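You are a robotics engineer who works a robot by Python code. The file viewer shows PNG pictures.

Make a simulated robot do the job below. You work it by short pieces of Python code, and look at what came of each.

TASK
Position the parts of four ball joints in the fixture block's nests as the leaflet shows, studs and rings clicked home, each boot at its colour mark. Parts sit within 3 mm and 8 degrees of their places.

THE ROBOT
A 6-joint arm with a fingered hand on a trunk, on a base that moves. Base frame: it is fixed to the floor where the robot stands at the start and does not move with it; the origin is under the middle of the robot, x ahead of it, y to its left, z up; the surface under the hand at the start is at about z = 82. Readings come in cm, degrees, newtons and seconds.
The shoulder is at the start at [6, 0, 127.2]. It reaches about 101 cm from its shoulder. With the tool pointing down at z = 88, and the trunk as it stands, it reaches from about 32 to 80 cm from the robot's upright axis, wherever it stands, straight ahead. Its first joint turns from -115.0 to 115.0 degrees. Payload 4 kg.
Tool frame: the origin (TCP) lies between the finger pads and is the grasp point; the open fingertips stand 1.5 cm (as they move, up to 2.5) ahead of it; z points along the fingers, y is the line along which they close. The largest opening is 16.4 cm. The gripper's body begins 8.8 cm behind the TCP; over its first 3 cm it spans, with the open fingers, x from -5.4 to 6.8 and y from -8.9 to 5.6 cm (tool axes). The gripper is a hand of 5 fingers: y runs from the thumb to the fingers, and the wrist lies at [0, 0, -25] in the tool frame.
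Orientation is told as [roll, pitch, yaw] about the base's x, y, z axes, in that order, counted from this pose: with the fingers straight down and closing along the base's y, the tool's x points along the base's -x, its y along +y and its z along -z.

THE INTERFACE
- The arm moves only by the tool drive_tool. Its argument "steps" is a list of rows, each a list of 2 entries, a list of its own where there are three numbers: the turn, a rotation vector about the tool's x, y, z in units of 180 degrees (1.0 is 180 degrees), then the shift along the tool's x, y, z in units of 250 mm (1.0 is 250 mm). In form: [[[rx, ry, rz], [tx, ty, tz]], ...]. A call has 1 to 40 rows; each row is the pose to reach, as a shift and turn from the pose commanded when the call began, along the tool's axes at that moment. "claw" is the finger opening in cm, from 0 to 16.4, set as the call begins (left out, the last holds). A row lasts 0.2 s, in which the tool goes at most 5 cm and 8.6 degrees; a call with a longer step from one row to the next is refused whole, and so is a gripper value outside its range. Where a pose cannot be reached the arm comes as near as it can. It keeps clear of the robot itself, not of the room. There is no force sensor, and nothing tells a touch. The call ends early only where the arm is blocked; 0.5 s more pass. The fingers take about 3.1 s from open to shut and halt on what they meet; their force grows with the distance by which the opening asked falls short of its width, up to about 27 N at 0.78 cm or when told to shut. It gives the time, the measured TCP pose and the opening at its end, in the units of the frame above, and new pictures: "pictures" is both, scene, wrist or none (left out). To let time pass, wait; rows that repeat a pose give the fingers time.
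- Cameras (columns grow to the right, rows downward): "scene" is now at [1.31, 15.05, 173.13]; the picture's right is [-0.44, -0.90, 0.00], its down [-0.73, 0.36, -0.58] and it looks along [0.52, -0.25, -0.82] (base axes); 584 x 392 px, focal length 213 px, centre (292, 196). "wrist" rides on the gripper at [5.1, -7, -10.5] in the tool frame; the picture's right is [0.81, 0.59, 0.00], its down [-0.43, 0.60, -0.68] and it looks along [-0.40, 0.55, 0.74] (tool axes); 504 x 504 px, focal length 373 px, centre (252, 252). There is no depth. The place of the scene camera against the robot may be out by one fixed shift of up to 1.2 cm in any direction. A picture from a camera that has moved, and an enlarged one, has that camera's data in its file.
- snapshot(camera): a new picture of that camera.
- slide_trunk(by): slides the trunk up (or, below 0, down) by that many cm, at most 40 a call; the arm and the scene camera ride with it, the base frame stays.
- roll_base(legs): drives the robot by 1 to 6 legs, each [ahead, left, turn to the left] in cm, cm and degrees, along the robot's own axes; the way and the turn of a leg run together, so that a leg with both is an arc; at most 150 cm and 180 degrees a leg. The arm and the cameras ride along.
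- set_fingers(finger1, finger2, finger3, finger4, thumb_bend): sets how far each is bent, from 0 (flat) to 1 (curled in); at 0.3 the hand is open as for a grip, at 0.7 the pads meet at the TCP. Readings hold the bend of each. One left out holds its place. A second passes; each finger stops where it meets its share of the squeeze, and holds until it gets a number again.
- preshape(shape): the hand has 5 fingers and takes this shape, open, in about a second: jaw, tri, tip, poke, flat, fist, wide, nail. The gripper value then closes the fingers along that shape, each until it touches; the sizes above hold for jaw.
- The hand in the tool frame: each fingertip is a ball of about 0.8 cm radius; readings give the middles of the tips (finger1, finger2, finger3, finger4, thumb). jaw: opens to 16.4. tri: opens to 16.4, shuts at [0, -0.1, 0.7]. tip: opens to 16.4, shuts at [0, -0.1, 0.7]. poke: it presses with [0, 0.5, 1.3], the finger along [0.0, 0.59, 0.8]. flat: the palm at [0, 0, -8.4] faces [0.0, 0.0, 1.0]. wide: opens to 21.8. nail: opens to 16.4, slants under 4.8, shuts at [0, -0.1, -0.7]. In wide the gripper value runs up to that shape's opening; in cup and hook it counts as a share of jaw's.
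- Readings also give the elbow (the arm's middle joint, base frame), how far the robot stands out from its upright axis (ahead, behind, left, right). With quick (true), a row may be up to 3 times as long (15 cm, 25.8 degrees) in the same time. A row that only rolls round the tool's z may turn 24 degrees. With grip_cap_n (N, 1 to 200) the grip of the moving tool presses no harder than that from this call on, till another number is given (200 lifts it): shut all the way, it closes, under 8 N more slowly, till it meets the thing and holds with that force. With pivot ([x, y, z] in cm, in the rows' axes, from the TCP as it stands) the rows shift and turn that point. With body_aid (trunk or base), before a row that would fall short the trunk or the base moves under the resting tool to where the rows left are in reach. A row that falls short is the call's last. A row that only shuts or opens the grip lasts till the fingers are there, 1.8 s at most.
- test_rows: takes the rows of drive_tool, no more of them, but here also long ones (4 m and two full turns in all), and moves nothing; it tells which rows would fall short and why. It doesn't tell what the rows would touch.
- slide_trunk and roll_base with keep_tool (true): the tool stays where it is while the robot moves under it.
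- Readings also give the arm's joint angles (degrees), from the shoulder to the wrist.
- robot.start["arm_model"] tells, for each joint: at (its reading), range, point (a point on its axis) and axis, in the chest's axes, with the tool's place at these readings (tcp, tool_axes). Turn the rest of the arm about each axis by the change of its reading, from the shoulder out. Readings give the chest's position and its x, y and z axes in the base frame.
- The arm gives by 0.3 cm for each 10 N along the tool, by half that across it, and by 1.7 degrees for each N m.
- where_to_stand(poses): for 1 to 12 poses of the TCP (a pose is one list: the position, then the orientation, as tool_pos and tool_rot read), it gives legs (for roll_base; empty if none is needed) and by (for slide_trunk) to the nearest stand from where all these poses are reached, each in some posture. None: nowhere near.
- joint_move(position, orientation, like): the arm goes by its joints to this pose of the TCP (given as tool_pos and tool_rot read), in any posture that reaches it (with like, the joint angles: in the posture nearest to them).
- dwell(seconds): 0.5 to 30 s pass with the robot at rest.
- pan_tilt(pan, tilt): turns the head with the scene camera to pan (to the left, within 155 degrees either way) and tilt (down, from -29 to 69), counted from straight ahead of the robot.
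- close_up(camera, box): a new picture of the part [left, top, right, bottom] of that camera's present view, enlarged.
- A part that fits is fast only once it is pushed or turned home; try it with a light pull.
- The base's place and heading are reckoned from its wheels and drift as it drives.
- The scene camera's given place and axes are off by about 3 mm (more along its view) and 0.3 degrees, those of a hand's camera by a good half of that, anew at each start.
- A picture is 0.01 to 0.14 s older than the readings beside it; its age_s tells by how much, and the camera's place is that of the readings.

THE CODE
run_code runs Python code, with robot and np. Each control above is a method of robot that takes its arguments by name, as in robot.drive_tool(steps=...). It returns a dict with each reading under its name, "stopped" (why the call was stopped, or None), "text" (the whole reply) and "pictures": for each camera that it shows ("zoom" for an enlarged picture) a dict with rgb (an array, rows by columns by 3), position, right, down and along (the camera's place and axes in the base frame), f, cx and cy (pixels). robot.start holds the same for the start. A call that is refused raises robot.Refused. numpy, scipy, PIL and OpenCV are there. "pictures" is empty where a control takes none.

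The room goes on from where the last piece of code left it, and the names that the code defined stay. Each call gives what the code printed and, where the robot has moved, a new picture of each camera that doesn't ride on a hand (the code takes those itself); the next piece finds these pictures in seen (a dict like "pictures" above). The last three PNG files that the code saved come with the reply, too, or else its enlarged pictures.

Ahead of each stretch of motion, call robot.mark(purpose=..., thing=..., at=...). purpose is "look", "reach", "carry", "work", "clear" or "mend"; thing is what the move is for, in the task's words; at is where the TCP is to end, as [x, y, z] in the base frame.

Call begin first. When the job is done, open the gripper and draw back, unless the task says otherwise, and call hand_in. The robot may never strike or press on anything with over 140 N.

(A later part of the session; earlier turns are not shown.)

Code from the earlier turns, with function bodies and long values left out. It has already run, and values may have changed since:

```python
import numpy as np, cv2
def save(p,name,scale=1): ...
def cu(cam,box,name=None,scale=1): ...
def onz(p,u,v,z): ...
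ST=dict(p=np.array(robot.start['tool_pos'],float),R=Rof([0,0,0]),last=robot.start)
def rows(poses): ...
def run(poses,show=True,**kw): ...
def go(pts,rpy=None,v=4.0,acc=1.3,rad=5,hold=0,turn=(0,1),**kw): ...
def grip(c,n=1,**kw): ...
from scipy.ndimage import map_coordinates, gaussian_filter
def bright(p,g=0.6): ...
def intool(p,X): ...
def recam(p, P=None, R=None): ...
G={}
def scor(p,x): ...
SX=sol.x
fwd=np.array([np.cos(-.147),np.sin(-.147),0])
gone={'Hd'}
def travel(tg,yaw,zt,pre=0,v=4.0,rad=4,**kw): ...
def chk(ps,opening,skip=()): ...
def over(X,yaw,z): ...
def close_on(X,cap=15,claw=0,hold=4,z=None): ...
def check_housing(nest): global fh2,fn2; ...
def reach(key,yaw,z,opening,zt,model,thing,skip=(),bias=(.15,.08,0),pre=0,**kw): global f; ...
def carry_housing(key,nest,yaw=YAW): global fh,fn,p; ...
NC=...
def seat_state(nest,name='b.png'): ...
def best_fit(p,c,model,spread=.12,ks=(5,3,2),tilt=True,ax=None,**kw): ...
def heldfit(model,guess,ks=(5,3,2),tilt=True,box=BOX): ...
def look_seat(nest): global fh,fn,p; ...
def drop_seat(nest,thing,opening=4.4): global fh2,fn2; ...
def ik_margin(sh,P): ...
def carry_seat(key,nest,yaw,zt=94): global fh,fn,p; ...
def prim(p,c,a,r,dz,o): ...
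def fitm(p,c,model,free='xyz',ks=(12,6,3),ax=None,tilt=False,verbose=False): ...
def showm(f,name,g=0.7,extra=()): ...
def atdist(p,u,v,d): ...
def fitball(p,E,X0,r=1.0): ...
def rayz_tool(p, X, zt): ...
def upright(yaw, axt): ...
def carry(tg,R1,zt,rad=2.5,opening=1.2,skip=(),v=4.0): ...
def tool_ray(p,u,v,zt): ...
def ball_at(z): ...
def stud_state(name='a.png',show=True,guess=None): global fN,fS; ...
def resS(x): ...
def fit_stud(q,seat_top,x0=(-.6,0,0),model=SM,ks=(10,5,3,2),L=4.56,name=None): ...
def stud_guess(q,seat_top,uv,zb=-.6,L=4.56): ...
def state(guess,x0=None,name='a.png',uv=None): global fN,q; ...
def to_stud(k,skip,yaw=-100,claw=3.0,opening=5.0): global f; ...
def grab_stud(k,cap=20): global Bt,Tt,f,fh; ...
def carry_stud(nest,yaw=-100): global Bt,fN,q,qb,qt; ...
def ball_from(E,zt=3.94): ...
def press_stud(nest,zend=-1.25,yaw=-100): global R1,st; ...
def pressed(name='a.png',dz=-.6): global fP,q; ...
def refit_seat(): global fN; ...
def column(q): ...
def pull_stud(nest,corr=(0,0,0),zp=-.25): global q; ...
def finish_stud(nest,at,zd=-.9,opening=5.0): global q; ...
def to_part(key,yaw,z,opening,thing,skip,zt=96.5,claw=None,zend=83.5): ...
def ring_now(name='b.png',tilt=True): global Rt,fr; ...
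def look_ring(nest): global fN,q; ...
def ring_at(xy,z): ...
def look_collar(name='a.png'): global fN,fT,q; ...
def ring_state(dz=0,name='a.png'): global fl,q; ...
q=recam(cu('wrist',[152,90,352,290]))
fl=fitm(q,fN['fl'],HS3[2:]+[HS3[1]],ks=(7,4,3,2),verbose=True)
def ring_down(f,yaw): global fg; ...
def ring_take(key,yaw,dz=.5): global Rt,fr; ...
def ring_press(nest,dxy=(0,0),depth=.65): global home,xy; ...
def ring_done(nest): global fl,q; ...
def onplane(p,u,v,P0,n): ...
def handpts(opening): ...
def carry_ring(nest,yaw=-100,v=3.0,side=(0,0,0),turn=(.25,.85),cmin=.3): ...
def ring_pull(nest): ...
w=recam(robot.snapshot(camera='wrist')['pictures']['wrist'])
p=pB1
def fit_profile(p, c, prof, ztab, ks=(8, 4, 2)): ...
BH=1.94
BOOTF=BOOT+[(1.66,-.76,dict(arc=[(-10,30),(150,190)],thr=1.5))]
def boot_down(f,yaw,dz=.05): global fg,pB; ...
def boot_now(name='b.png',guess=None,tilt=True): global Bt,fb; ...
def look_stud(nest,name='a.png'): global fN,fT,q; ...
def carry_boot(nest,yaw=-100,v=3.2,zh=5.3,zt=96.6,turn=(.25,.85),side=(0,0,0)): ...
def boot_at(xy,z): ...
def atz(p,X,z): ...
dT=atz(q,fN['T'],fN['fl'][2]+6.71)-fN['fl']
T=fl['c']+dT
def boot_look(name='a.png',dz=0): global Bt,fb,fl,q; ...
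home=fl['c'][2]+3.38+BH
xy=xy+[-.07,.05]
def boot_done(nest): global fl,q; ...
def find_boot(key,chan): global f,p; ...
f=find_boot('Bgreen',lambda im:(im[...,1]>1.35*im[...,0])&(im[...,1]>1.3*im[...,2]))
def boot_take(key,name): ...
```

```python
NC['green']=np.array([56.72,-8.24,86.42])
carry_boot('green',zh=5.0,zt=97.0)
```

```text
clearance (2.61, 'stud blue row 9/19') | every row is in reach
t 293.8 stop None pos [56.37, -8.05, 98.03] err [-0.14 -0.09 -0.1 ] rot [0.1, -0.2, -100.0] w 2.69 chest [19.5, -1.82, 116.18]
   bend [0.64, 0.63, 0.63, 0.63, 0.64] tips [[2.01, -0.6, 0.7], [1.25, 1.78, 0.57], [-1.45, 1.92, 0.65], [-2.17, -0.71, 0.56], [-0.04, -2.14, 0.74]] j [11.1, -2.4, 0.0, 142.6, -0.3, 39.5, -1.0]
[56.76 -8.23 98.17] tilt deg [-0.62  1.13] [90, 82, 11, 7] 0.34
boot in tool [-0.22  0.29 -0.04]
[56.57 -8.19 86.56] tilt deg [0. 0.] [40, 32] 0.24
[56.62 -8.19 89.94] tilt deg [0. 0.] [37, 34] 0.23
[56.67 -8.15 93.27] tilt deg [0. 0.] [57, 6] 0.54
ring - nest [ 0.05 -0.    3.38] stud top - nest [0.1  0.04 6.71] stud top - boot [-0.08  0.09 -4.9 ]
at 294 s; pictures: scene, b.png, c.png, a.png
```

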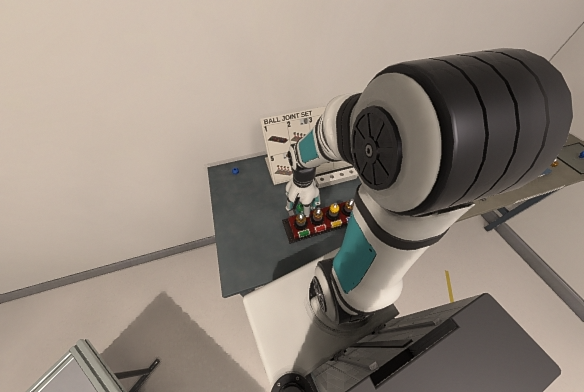

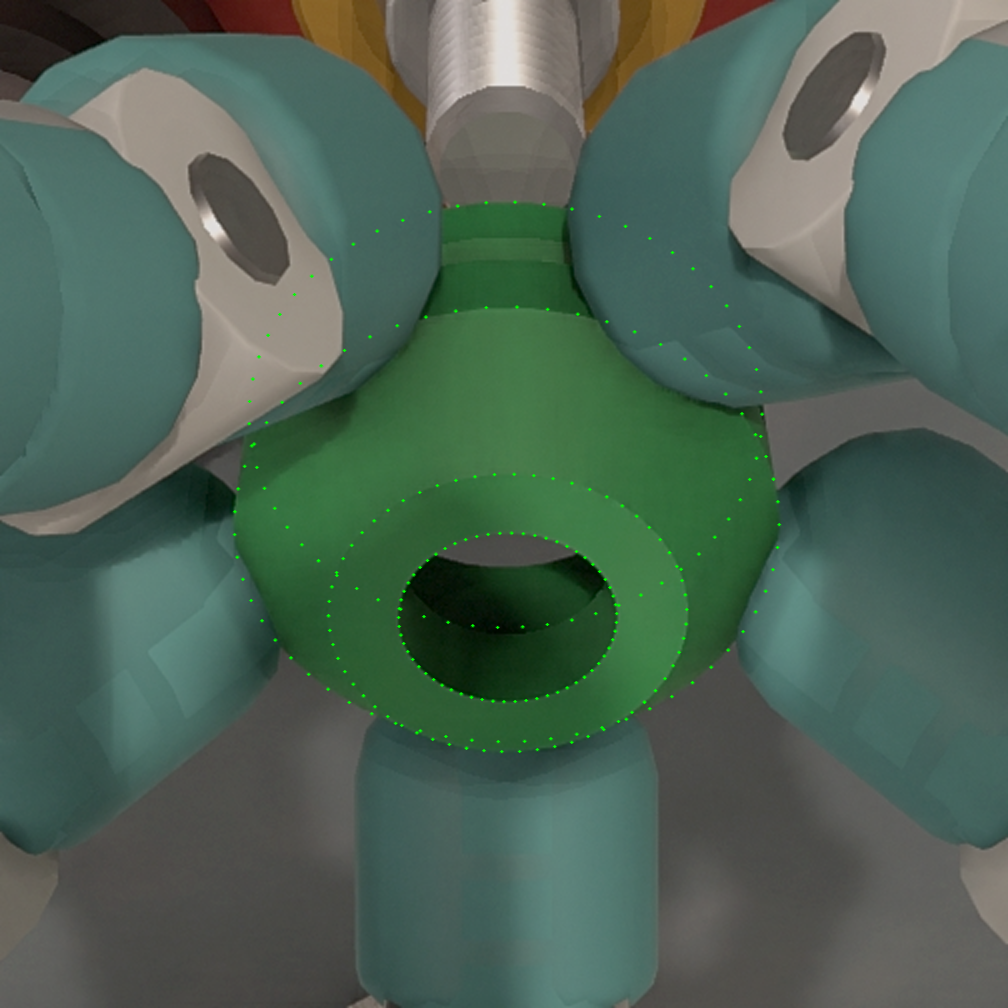

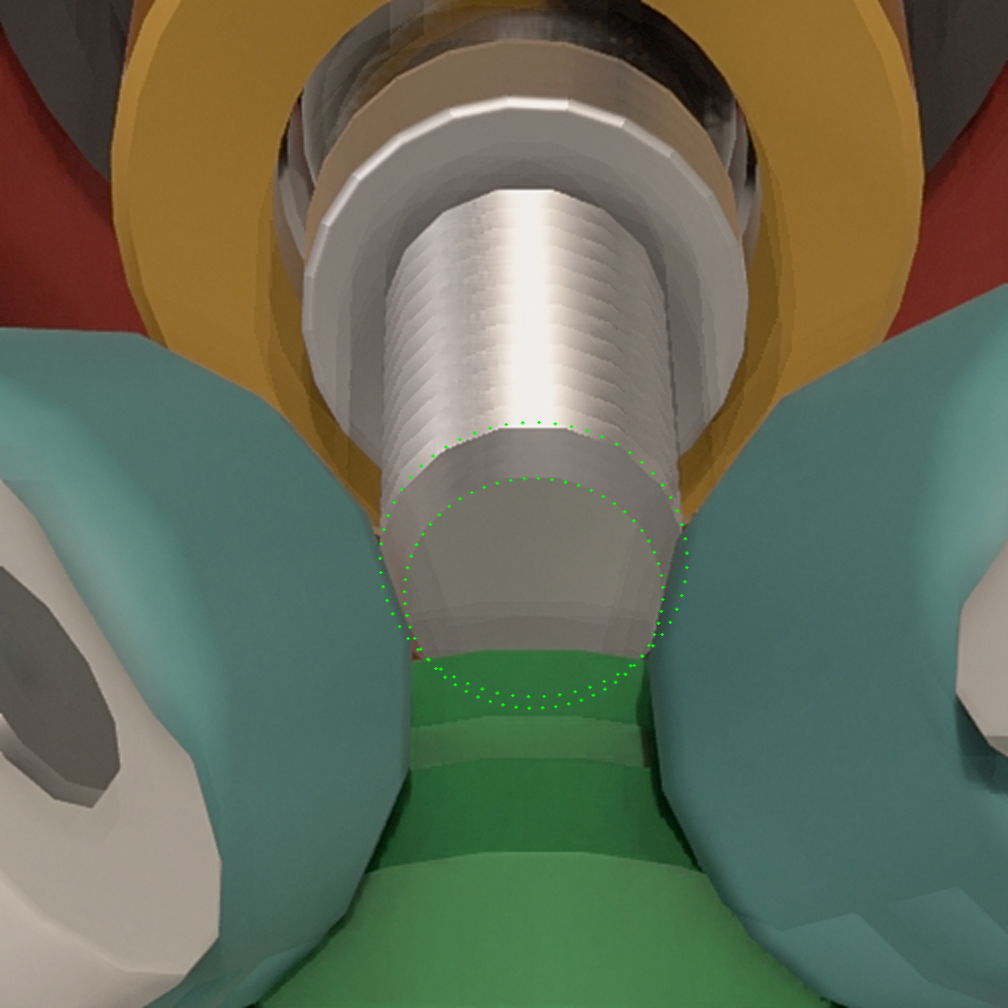

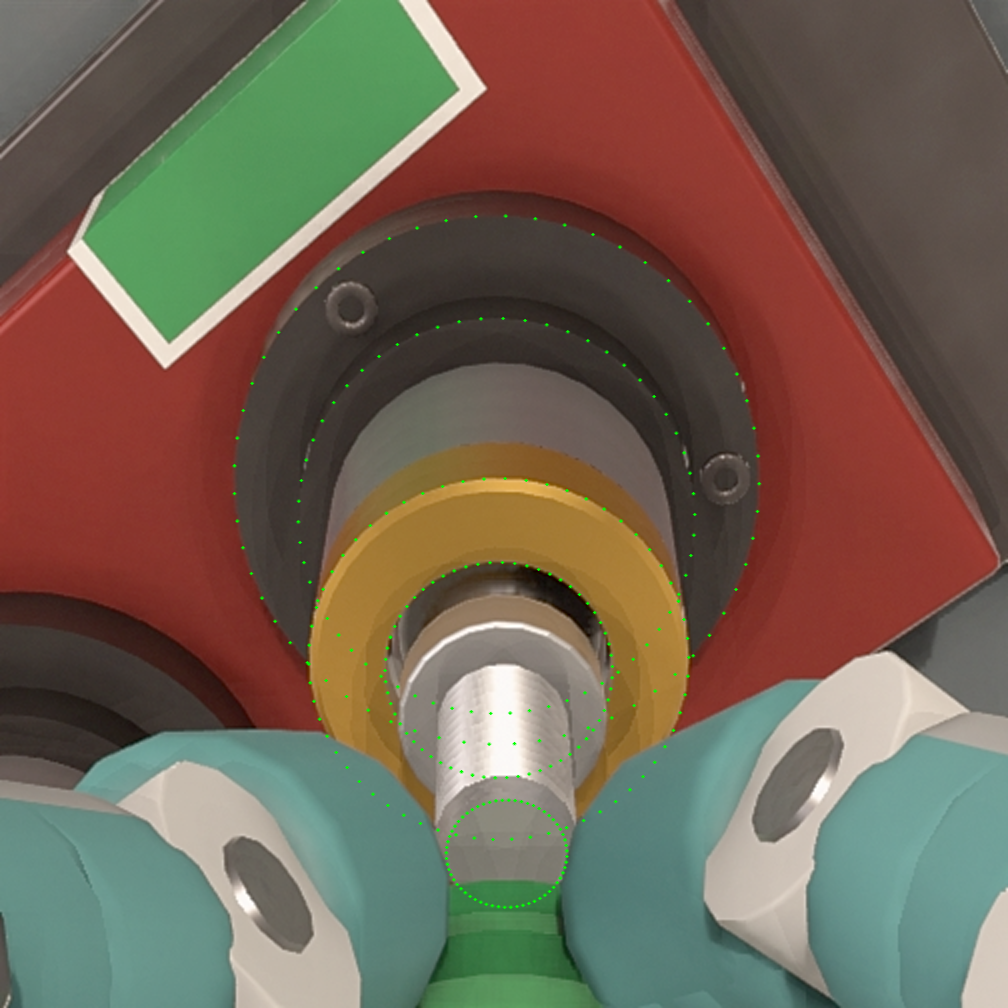

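```python
def boot_enter(bias=(0,0)):
    global dT,T,xy
    dT=atz(q,fN['T'],fN['fl'][2]+6.71)-fN['fl'];print('dT',dT)
    T=fN['fl']+dT; xy=T[:2]+bias
    go([boot_at(xy,T[2]+3)[0],boot_at(xy,T[2]+1.0)[0]],v=1.3,acc=.45,rad=1)
    boot_look()
boot_enter((0,-.06))
```

```text
dT [0.1  0.04 6.71]
t 295.1 stop None pos [56.1, -7.93, 94.16] err [-0.32  0.01 -0.07] rot [0.2, -0.2, -99.8] w 2.72 chest [19.53, -1.82, 116.18]
   bend [0.64, 0.63, 0.62, 0.63, 0.64] tips [[2.01, -0.6, 0.7], [1.25, 1.78, 0.57], [-1.45, 1.92, 0.65], [-2.17, -0.71, 0.56], [-0.04, -2.14, 0.74]] j [11.1, 3.5, 0.0, 144.0, -0.4, 32.3, -0.9]
[56.73 -8.24 86.51] tilt deg [0. 0.] [39, 30] 0.23
[56.66 -8.19 94.31] tilt deg [0.43 0.28] [90, 80, 3, 6] 0.27
boot in tool [-0.21  0.28 -0.08] was [-0.22  0.29 -0.04] | stud top - boot [ 0.16 -0.   -1.08] | boot above home [-0.06  0.05  2.47]
at 295 s; pictures: scene, c.png, a.png
```

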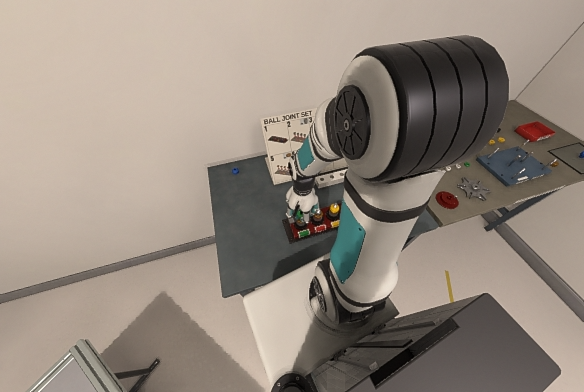

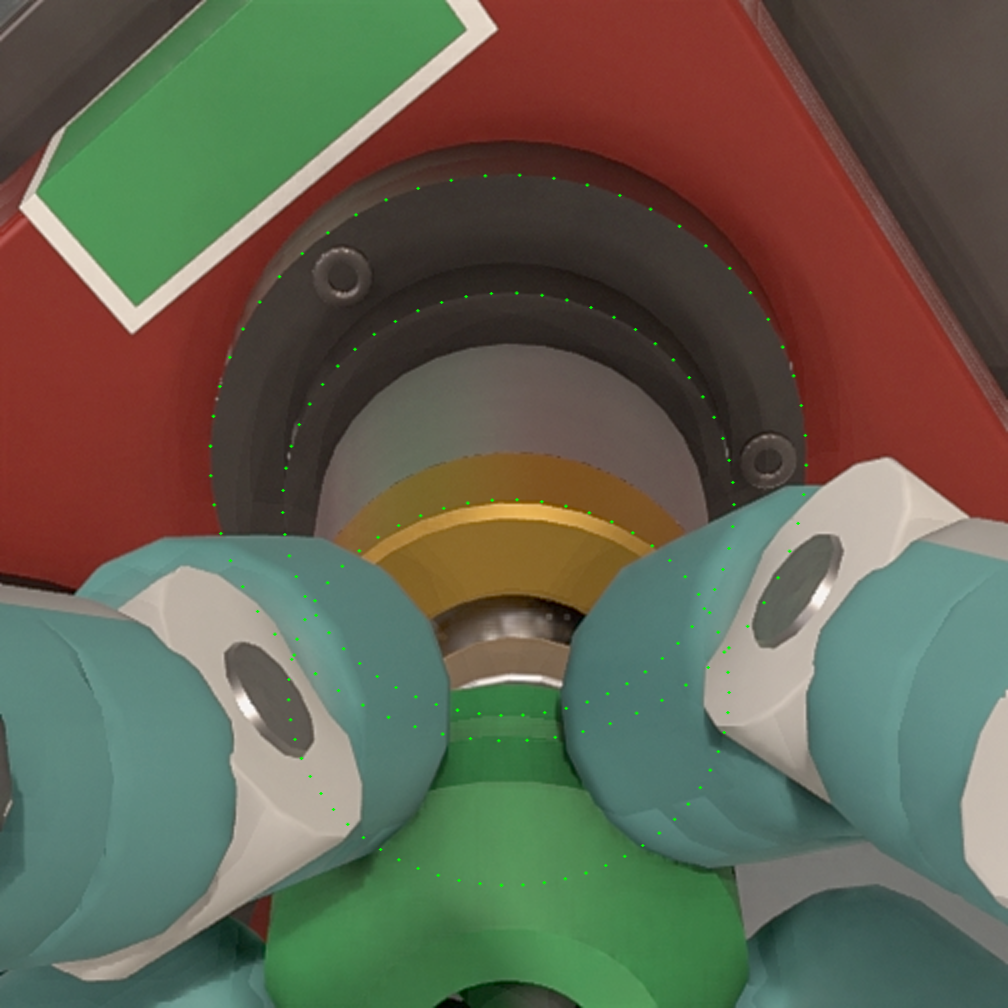

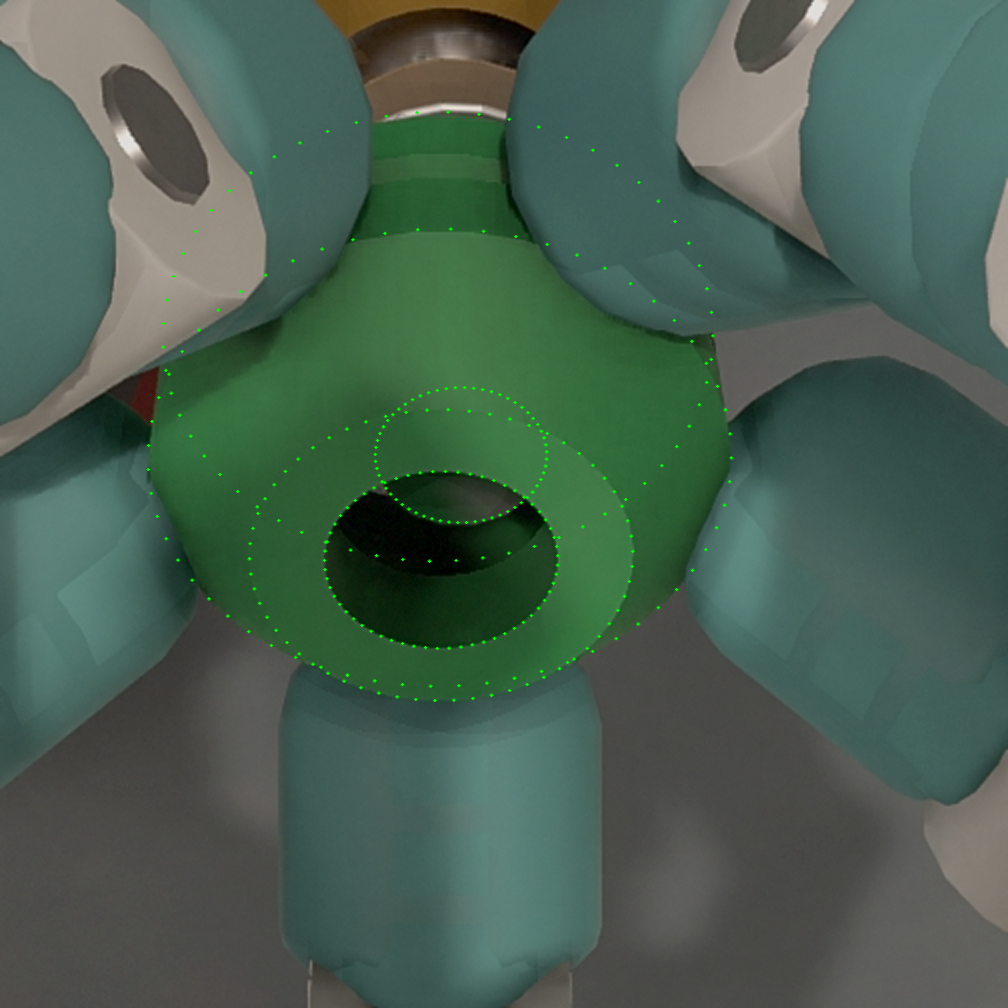

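```python
def boot_hole(d):
    global xy,T
    fN['fl']=fl['c'].copy(); T=fl['c']+dT
    xy=xy+d
    run([boot_at(xy,T[2]+h) for h in (.9,.75,.55,.35,.2)])
    boot_look()
boot_hole([.11,0.01])
```

```text
t 296.6 stop None pos [56.38, -7.92, 93.47] err [-0.15  0.01  0.08] rot [0.2, -0.1, -99.8] w 2.72 chest [19.52, -1.83, 116.18]
   bend [0.64, 0.63, 0.62, 0.63, 0.64] tips [[2.01, -0.6, 0.7], [1.25, 1.78, 0.57], [-1.45, 1.92, 0.65], [-2.17, -0.71, 0.56], [-0.04, -2.14, 0.74]] j [10.9, 5.1, 0.0, 143.9, -0.4, 30.8, -0.7]
[56.68 -8.3  86.47] tilt deg [0. 0.] [40, 30] 0.28
[56.78 -8.19 93.45] tilt deg [0.25 0.3 ] [89, 85, 3, 0] 0.31
boot in tool [-0.22  0.29 -0.07] was [-0.22  0.29 -0.04] | stud top - boot [ 0.   -0.06 -0.27] | boot above home [0.1  0.11 1.66]
at 297 s; pictures: scene, c.png, a.png
```

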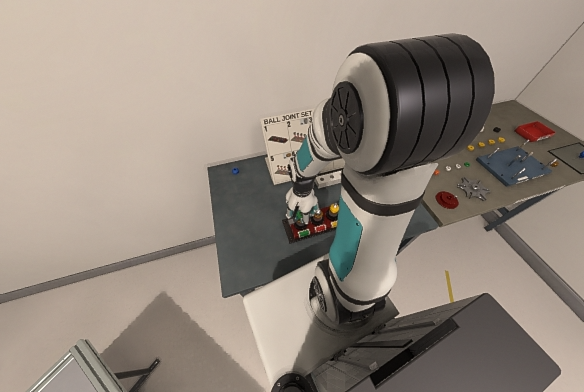

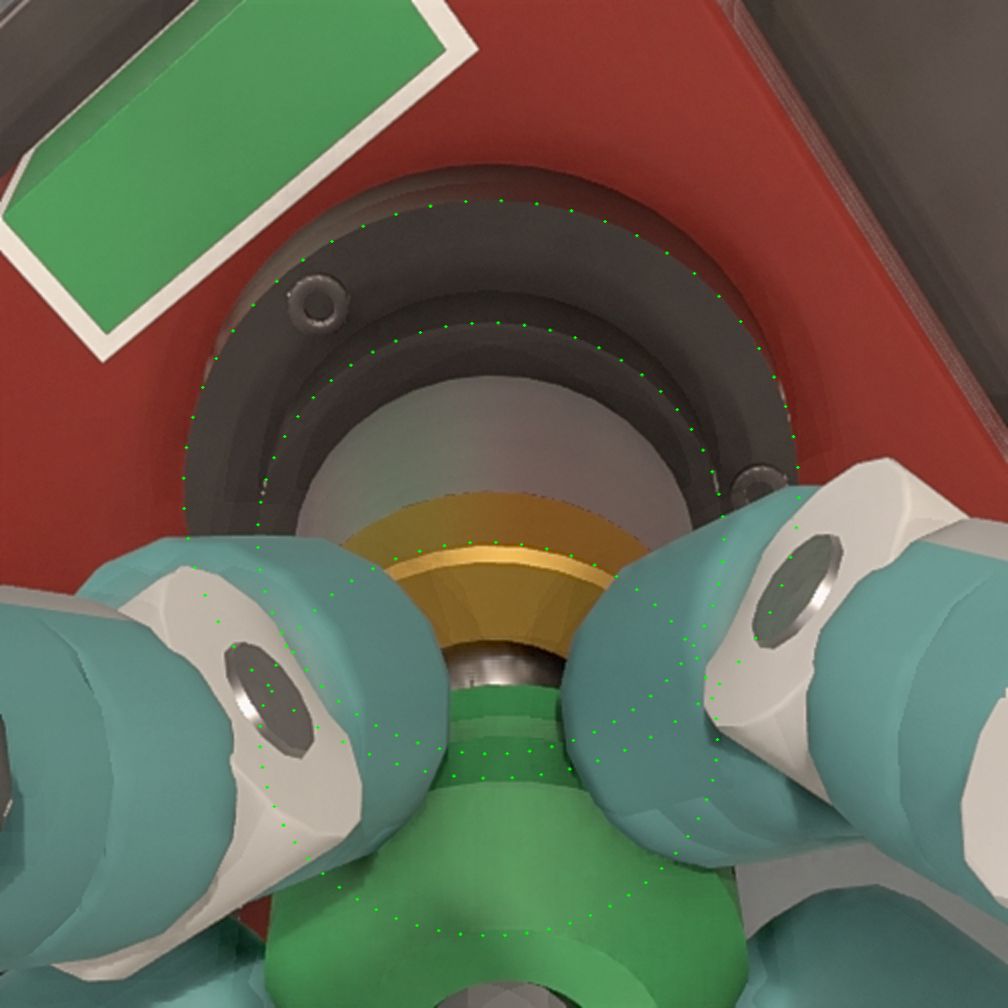

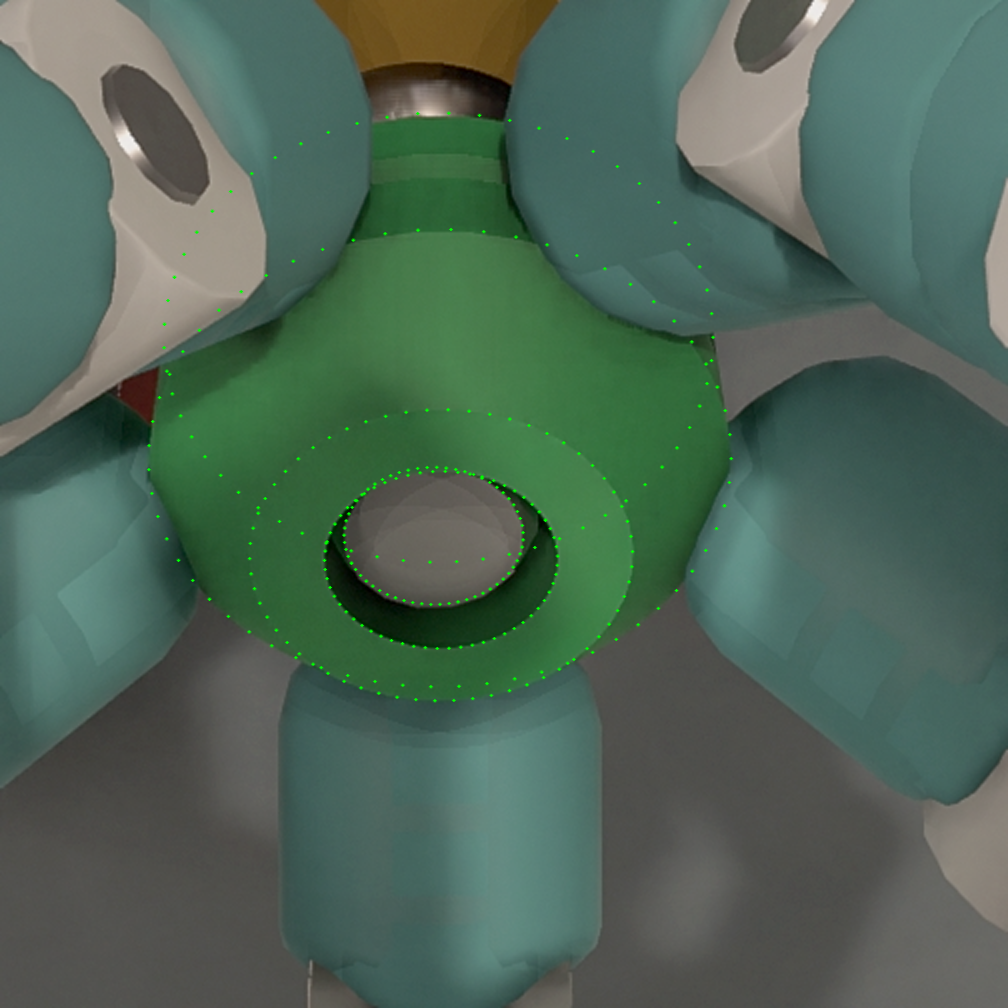

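```python
def boot_home(d):
    global xy,home
    fN['fl']=fl['c'].copy(); home=fl['c'][2]+3.38+BH
    xy0=xy.copy(); xy=xy+d
    run([boot_at(xy0+(xy-xy0)*min(1,(i+1)/3),home+h) for i,h in enumerate((1.35,1.0,.6,.25,0,-.15))])
    boot_look(dz=-.05)
boot_home([-.04,-.08])
```

```text
t 298.2 stop None pos [56.17, -7.89, 91.58] err [-0.32  0.12 -0.02] rot [0.2, -0.1, -99.8] w 2.72 chest [19.52, -1.82, 116.19]
   bend [0.64, 0.63, 0.62, 0.63, 0.64] tips [[1.94, -0.6, 0.72], [1.25, 1.78, 0.57], [-1.45, 1.92, 0.65], [-2.17, -0.71, 0.56], [-0.01, -2.1, 0.56]] j [11.1, 8.3, 0.0, 144.1, -0.4, 27.4, -0.9]
[56.7  -8.3  86.49] tilt deg [0. 0.] [38, 28] 0.31
[56.75 -8.3  91.67] tilt deg [-0.49  0.19] [65, 73, 6, 6] 0.44
boot in tool [-0.25  0.3  -0.07] was [-0.22  0.29 -0.04] | stud top - boot [0.05 0.05 1.53] | boot above home [ 0.05 -0.   -0.14]
at 298 s; pictures: scene, c.png, a.png
```

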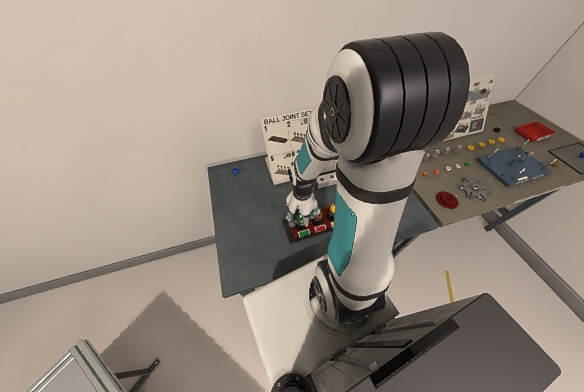

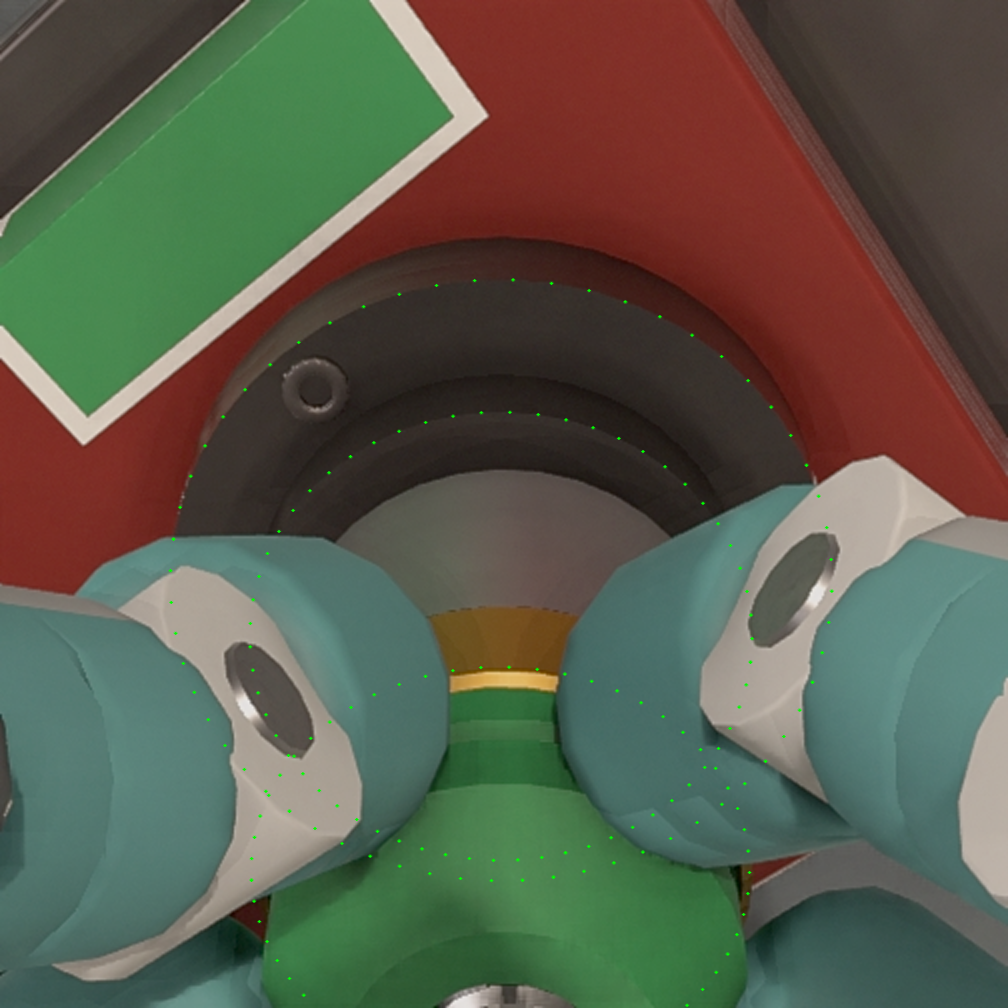

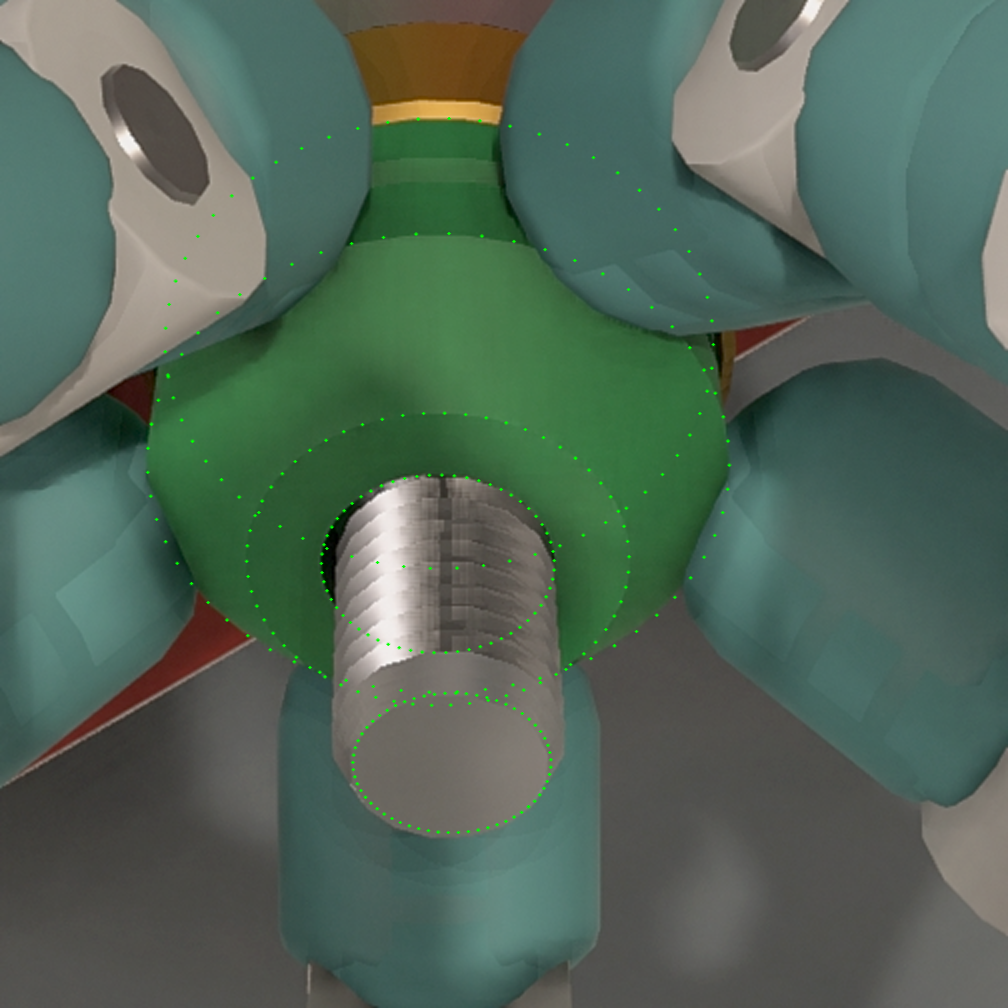

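```python
boot_done('green')
tg=over(G['Bblue'],-100,87.6)
ps=travel(tg,-100,95.8,rad=3)
chk(ps,5.0,skip=['stud green','nest green','Bblue'])
print(robot.test_rows(steps=rows(ps+[(tg+[.6,0,-4.2],ps[-1][1])]))['text'])
# the wall, from the stored wrist picture over the fourth ring: table's far edge
for u,v in((770,742),(553,805)): print(onz(w,u/2,v/2,81.75))
```

```text
[56.69 -8.29 86.51] tilt deg [0. 0.] [27, 22] 0.32
[56.74 -8.29 91.71] tilt deg [-0.49  0.48] [61, 76, 16, 16, 18] 0.37
boot off its place [ 0.05  0.   -0.13]
clearance (1.78, 'stud red row 0/17') | every row is in reach
every row is in reach
fingertips at the last pose, as now bent (base frame): [[98.3, 10.1, 82.8], [101.7, 8.4, 82.7], [101.0, 4.5, 82.8], [97.1, 3.9, 82.7], [95.5, 7.4, 82.7]]
[104.61  -4.62  81.75]
[102.29 -14.61  81.75]
at 300 s; pictures: scene, a.png
```

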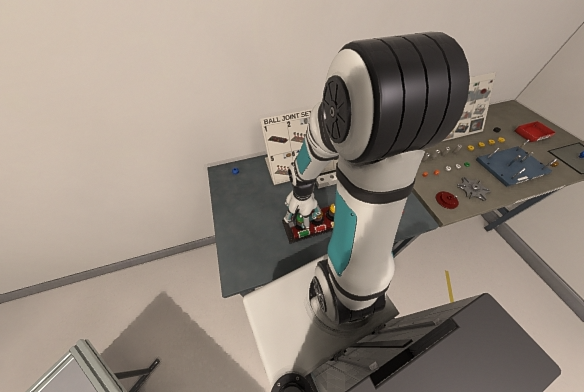

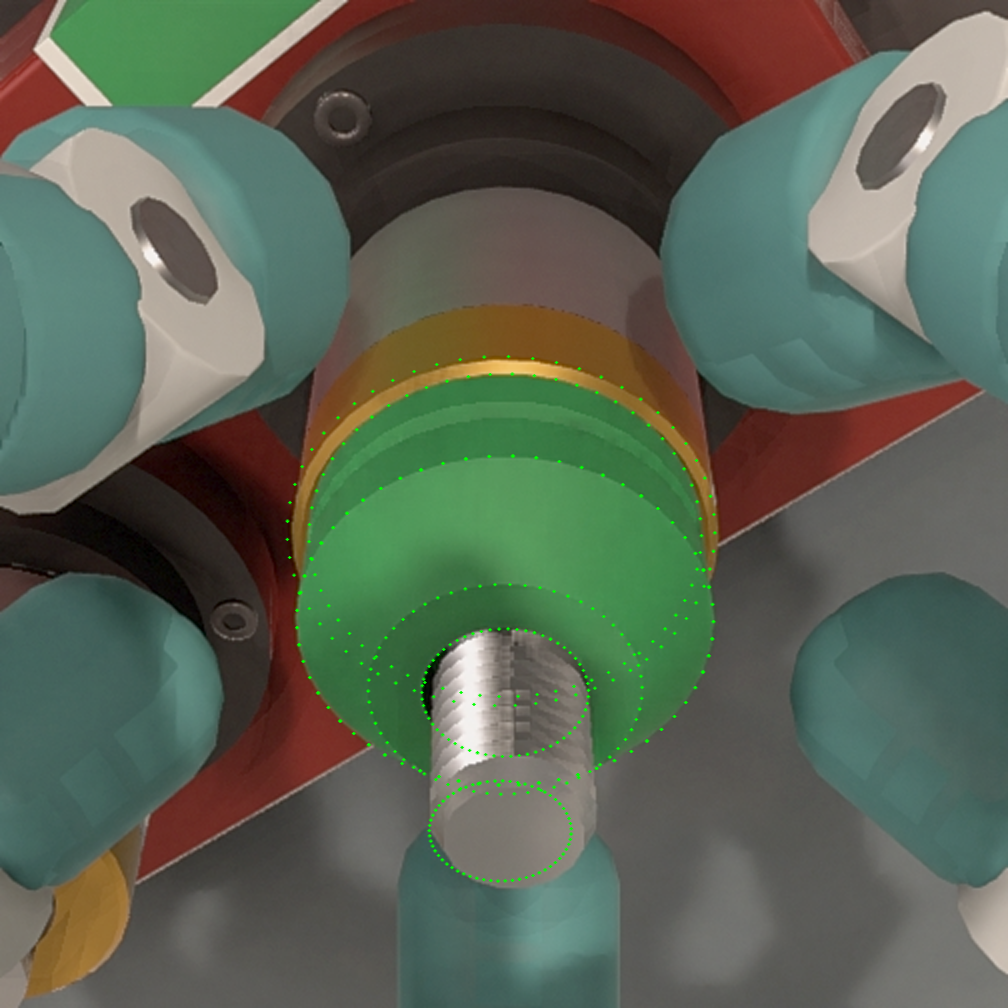

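```python
sp=robot.snapshot(camera='scene')['pictures']['scene']
z1=scor(cu('scene',[150,140,270,260]),SX); save(bright(z1,.8),'a.png',2); print(z1['rgb'].shape)
z2_=scor(cu('scene',[0,215,220,363]),SX); save(bright(z2_,.8),'b.png',2)
```

```text
(392, 584, 3)
at 300 s; pictures: a.png, b.png
```

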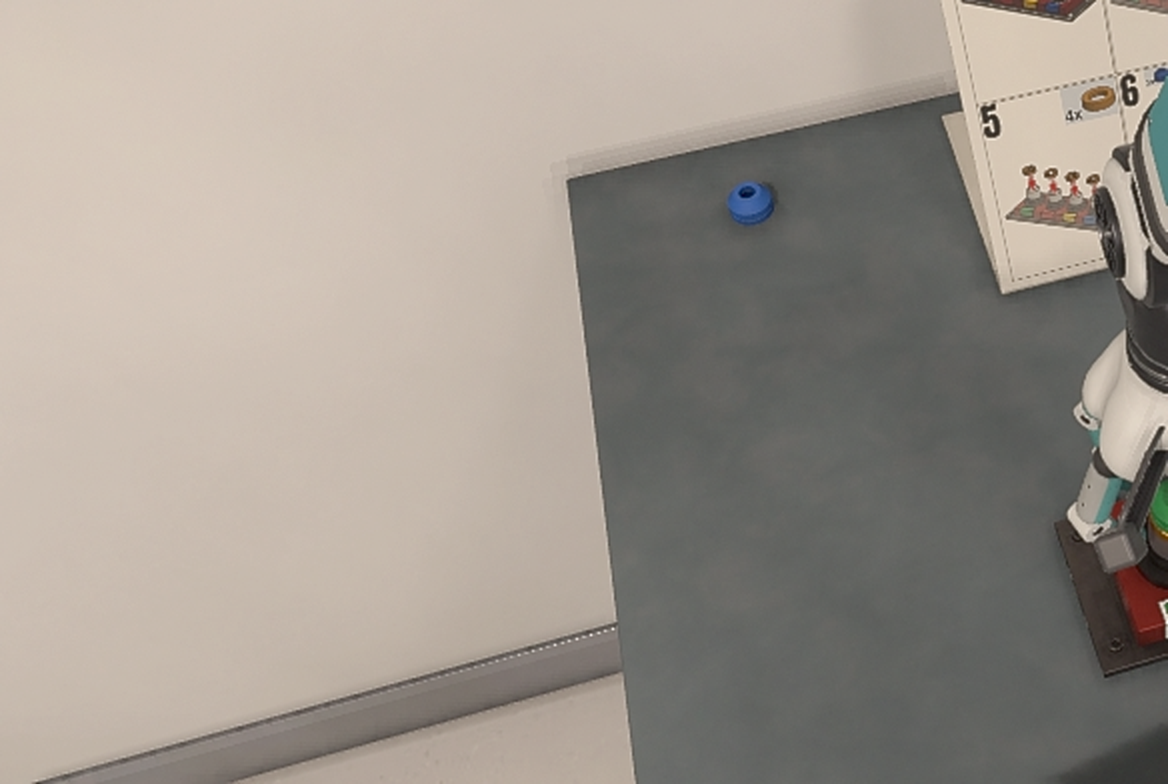

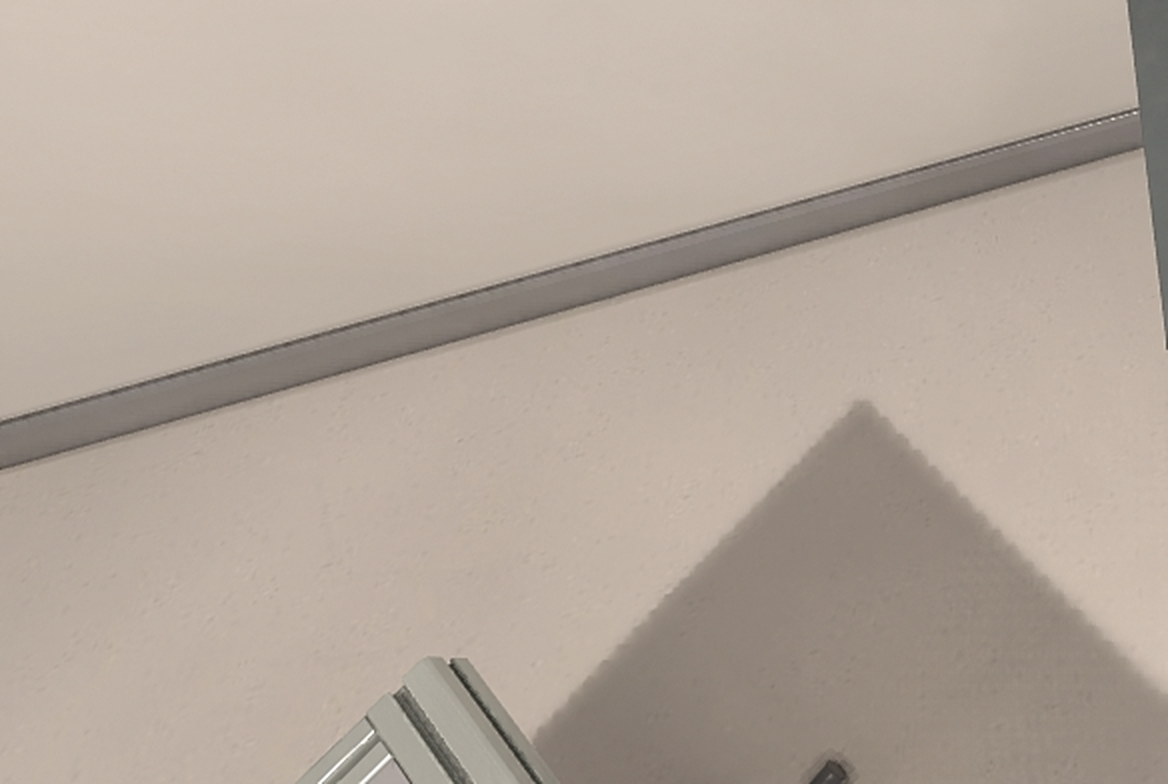

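```python
A=onz(z2_,0,468/2,0);B=onz(z2_,1143/2,149/2,0);d=(B-A)/np.linalg.norm(B-A);n=np.array([-d[1],d[0],0])
Bb=onz(z1,749/2,192/2,83.7)
print(A,B,d,'boot',Bb,'baseboard front from boot',(A-Bb)@n)
E1=onz(z1,568/2,180/2,81.8);E2=onz(z1,958/2,93/2,81.8);print(E1,E2,(E1-Bb)@n,(E2-Bb)@n)
```

```text
[132.25 181.71   0.  ] [110.2   37.89  -0.  ] [-0.15 -0.99 -0.  ] boot [98.26  6.64 83.7 ] baseboard front from boot 7.065635340404239
[107.57  18.75  81.8 ] [103.13 -12.2   81.8 ] 7.364857637835708 7.664363834675176
at 300 s; pictures: none, as the robot has not moved
```

```python
L=ST['last'];ext=L['stands out'][0]-(L['tool_pos'][0]-L['robot x, y, heading'][0]);print(L['stands out'],'hand and wrist stand out',ext)
assert ext<6.9
G['Bblue']=np.array([98.3,6.75,83.7])
to_part('Bblue',-100,87.6,5.0,'blue boot',['stud green','nest green'],zt=95.8,zend=83.5,claw=4.7)
f=find_boot('Bblue',lambda im:(im[...,2]>1.6*im[...,0])&(im[...,2]>1.25*im[...,1]))
L=ST['last'];print(L['stands out'][0]-(L['tool_pos'][0]-L['robot x, y, heading'][0]))
w=recam(robot.snapshot(camera='wrist')['pictures']['wrist']);save(w,'c.png',2)
```

```text
[43.7, 33.0, 30.8, 30.8] hand and wrist stand out 7.090000000000003
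Traceback (most recent call last):
  File "code158", line 2, in <module>
    assert ext<6.9
           ^^^^^^^
AssertionError
at 300 s; pictures: none, as the robot has not moved
```

```python
G['Bblue']=np.array([98.3,6.75,83.7])
tg=over(G['Bblue']-.6*fwd,-100,87.6)
robot.mark(purpose='reach',thing='blue boot',at=list(map(float,over(G['Bblue'],-100,83.6))))
ps=travel(tg,-100,95.8,rad=3)
c,t=chk(ps,5.0,skip=['stud green','nest green','Bblue']);assert c>.5 and 'every' in t
run(ps,claw=4.7)
f=find_boot('Bblue',lambda im:(im[...,2]>1.6*im[...,0])&(im[...,2]>1.25*im[...,1]))
L=ST['last'];print(L['stands out'][0]-(L['tool_pos'][0]-L['robot x, y, heading'][0]))
w=recam(robot.snapshot(camera='wrist')['pictures']['wrist']);save(w,'c.png',2)
```

```text
clearance (1.78, 'stud red row 0/17') | every row is in reach
t 304.2 stop None pos [97.44, 6.92, 87.73] err [-0.26  0.11  0.13] rot [0.2, -0.2, -99.8] w 4.66 chest [19.75, -1.8, 116.2]
   bend [0.59, 0.59, 0.59, 0.59, 0.59] tips [[2.99, -0.97, 0.59], [1.8, 2.56, 0.54], [-1.9, 2.62, 0.52], [-3.01, -0.84, 0.66], [0.02, -3.14, 0.73]] j [-7.1, 66.5, 0.0, 48.9, -0.3, 64.3, 17.0]
[98.71  6.41 83.52] tilt deg [0. 0.] [90, 84, 16, 16, 15] 0.31
6.920000000000002
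at 304 s; pictures: scene, b.png, c.png
```

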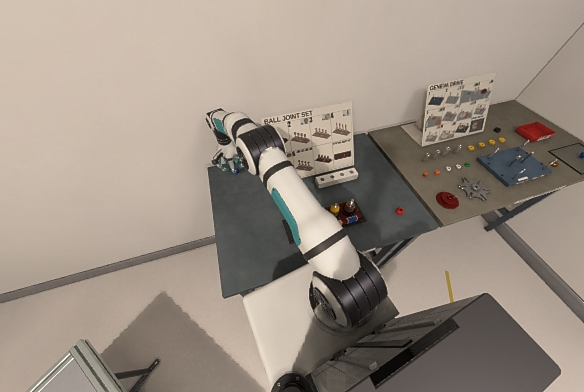

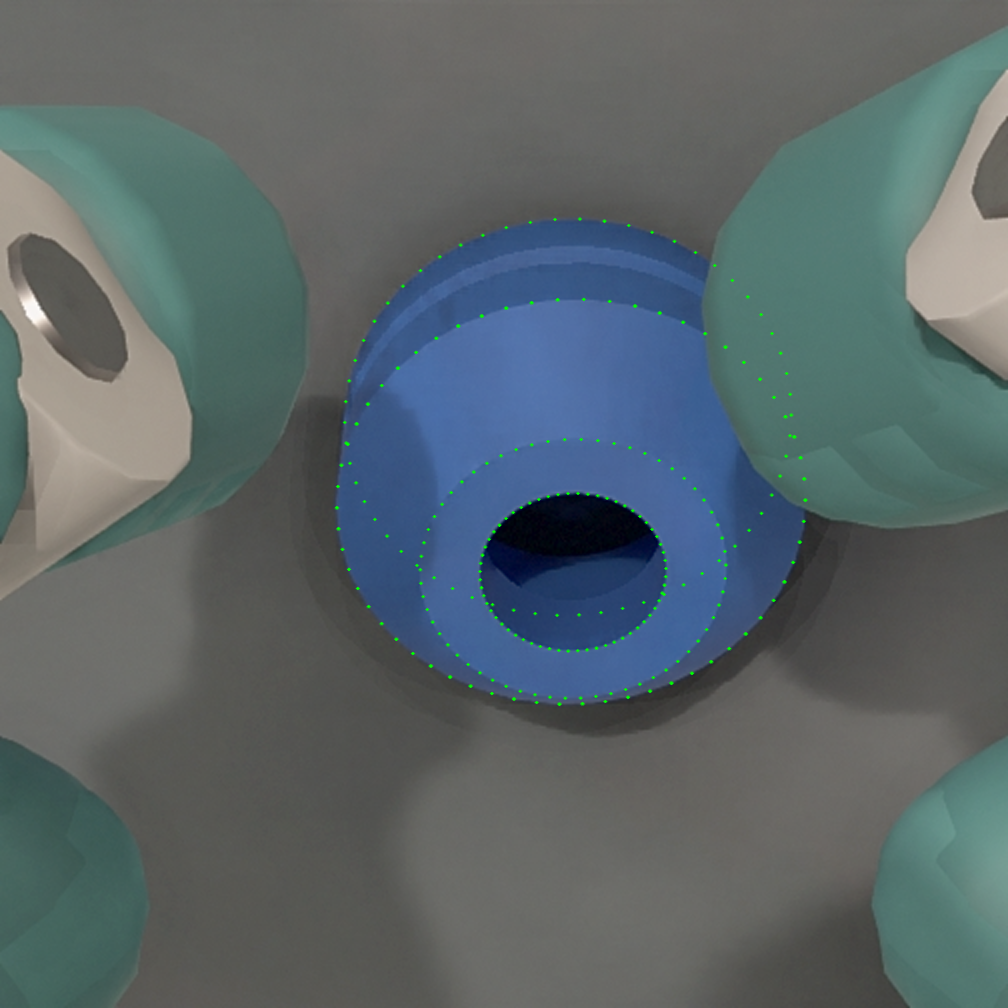

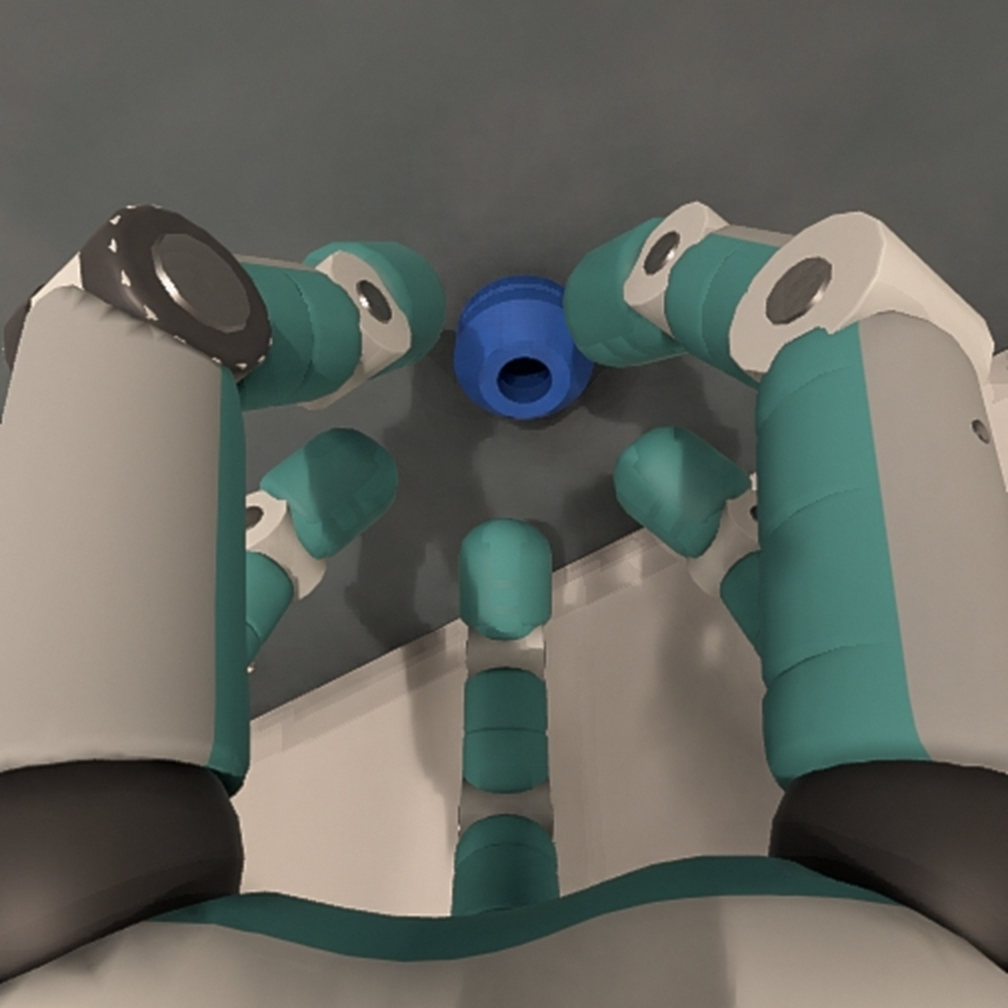

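```python
de=[(onz(w,u/2,v/2,f['c'][2]-BH)-f['c'])@fwd for u,v in((252,720),(640,530))];print('edge behind boot',de)
assert min(de)>7.1
f0=dict(c=f['c']-.2*fwd)
go([over(f0['c'],-100,85.6),over(f0['c'],-100,f['c'][2]+.02)],v=1.6,acc=.6,rad=1.5,claw=4.4)
pB=recam(cu('wrist',[172,140,332,300]))
fg=best_fit(pB,f['c'],BOOTF,ks=(5,3,2),tilt=False);print('in tool',intool(pB,fg['c']));showm(fg,'a.png')
```

```text
edge behind boot [np.float64(7.446615320623922), np.float64(7.658244489281726)]
t 305.7 stop None pos [98.19, 6.42, 83.72] err [-0.31  0.01  0.18] rot [0.2, -0.2, -99.8] w 4.35 chest [19.76, -1.8, 116.2]
   bend [0.59, 0.59, 0.59, 0.59, 0.6] tips [[2.93, -0.86, 0.7], [1.84, 2.4, 0.56], [-1.82, 2.46, 0.66], [-2.79, -0.91, 0.66], [0.01, -3.04, 0.69]] j [-6.6, 72.5, 0.0, 43.4, -0.3, 63.8, 16.6]
[98.68  6.47 83.5 ] tilt deg [0. 0.] [90, 88, 15, 16, 18] 0.37
in tool [0.09 0.16 0.03]
at 306 s; pictures: scene, a.png
```

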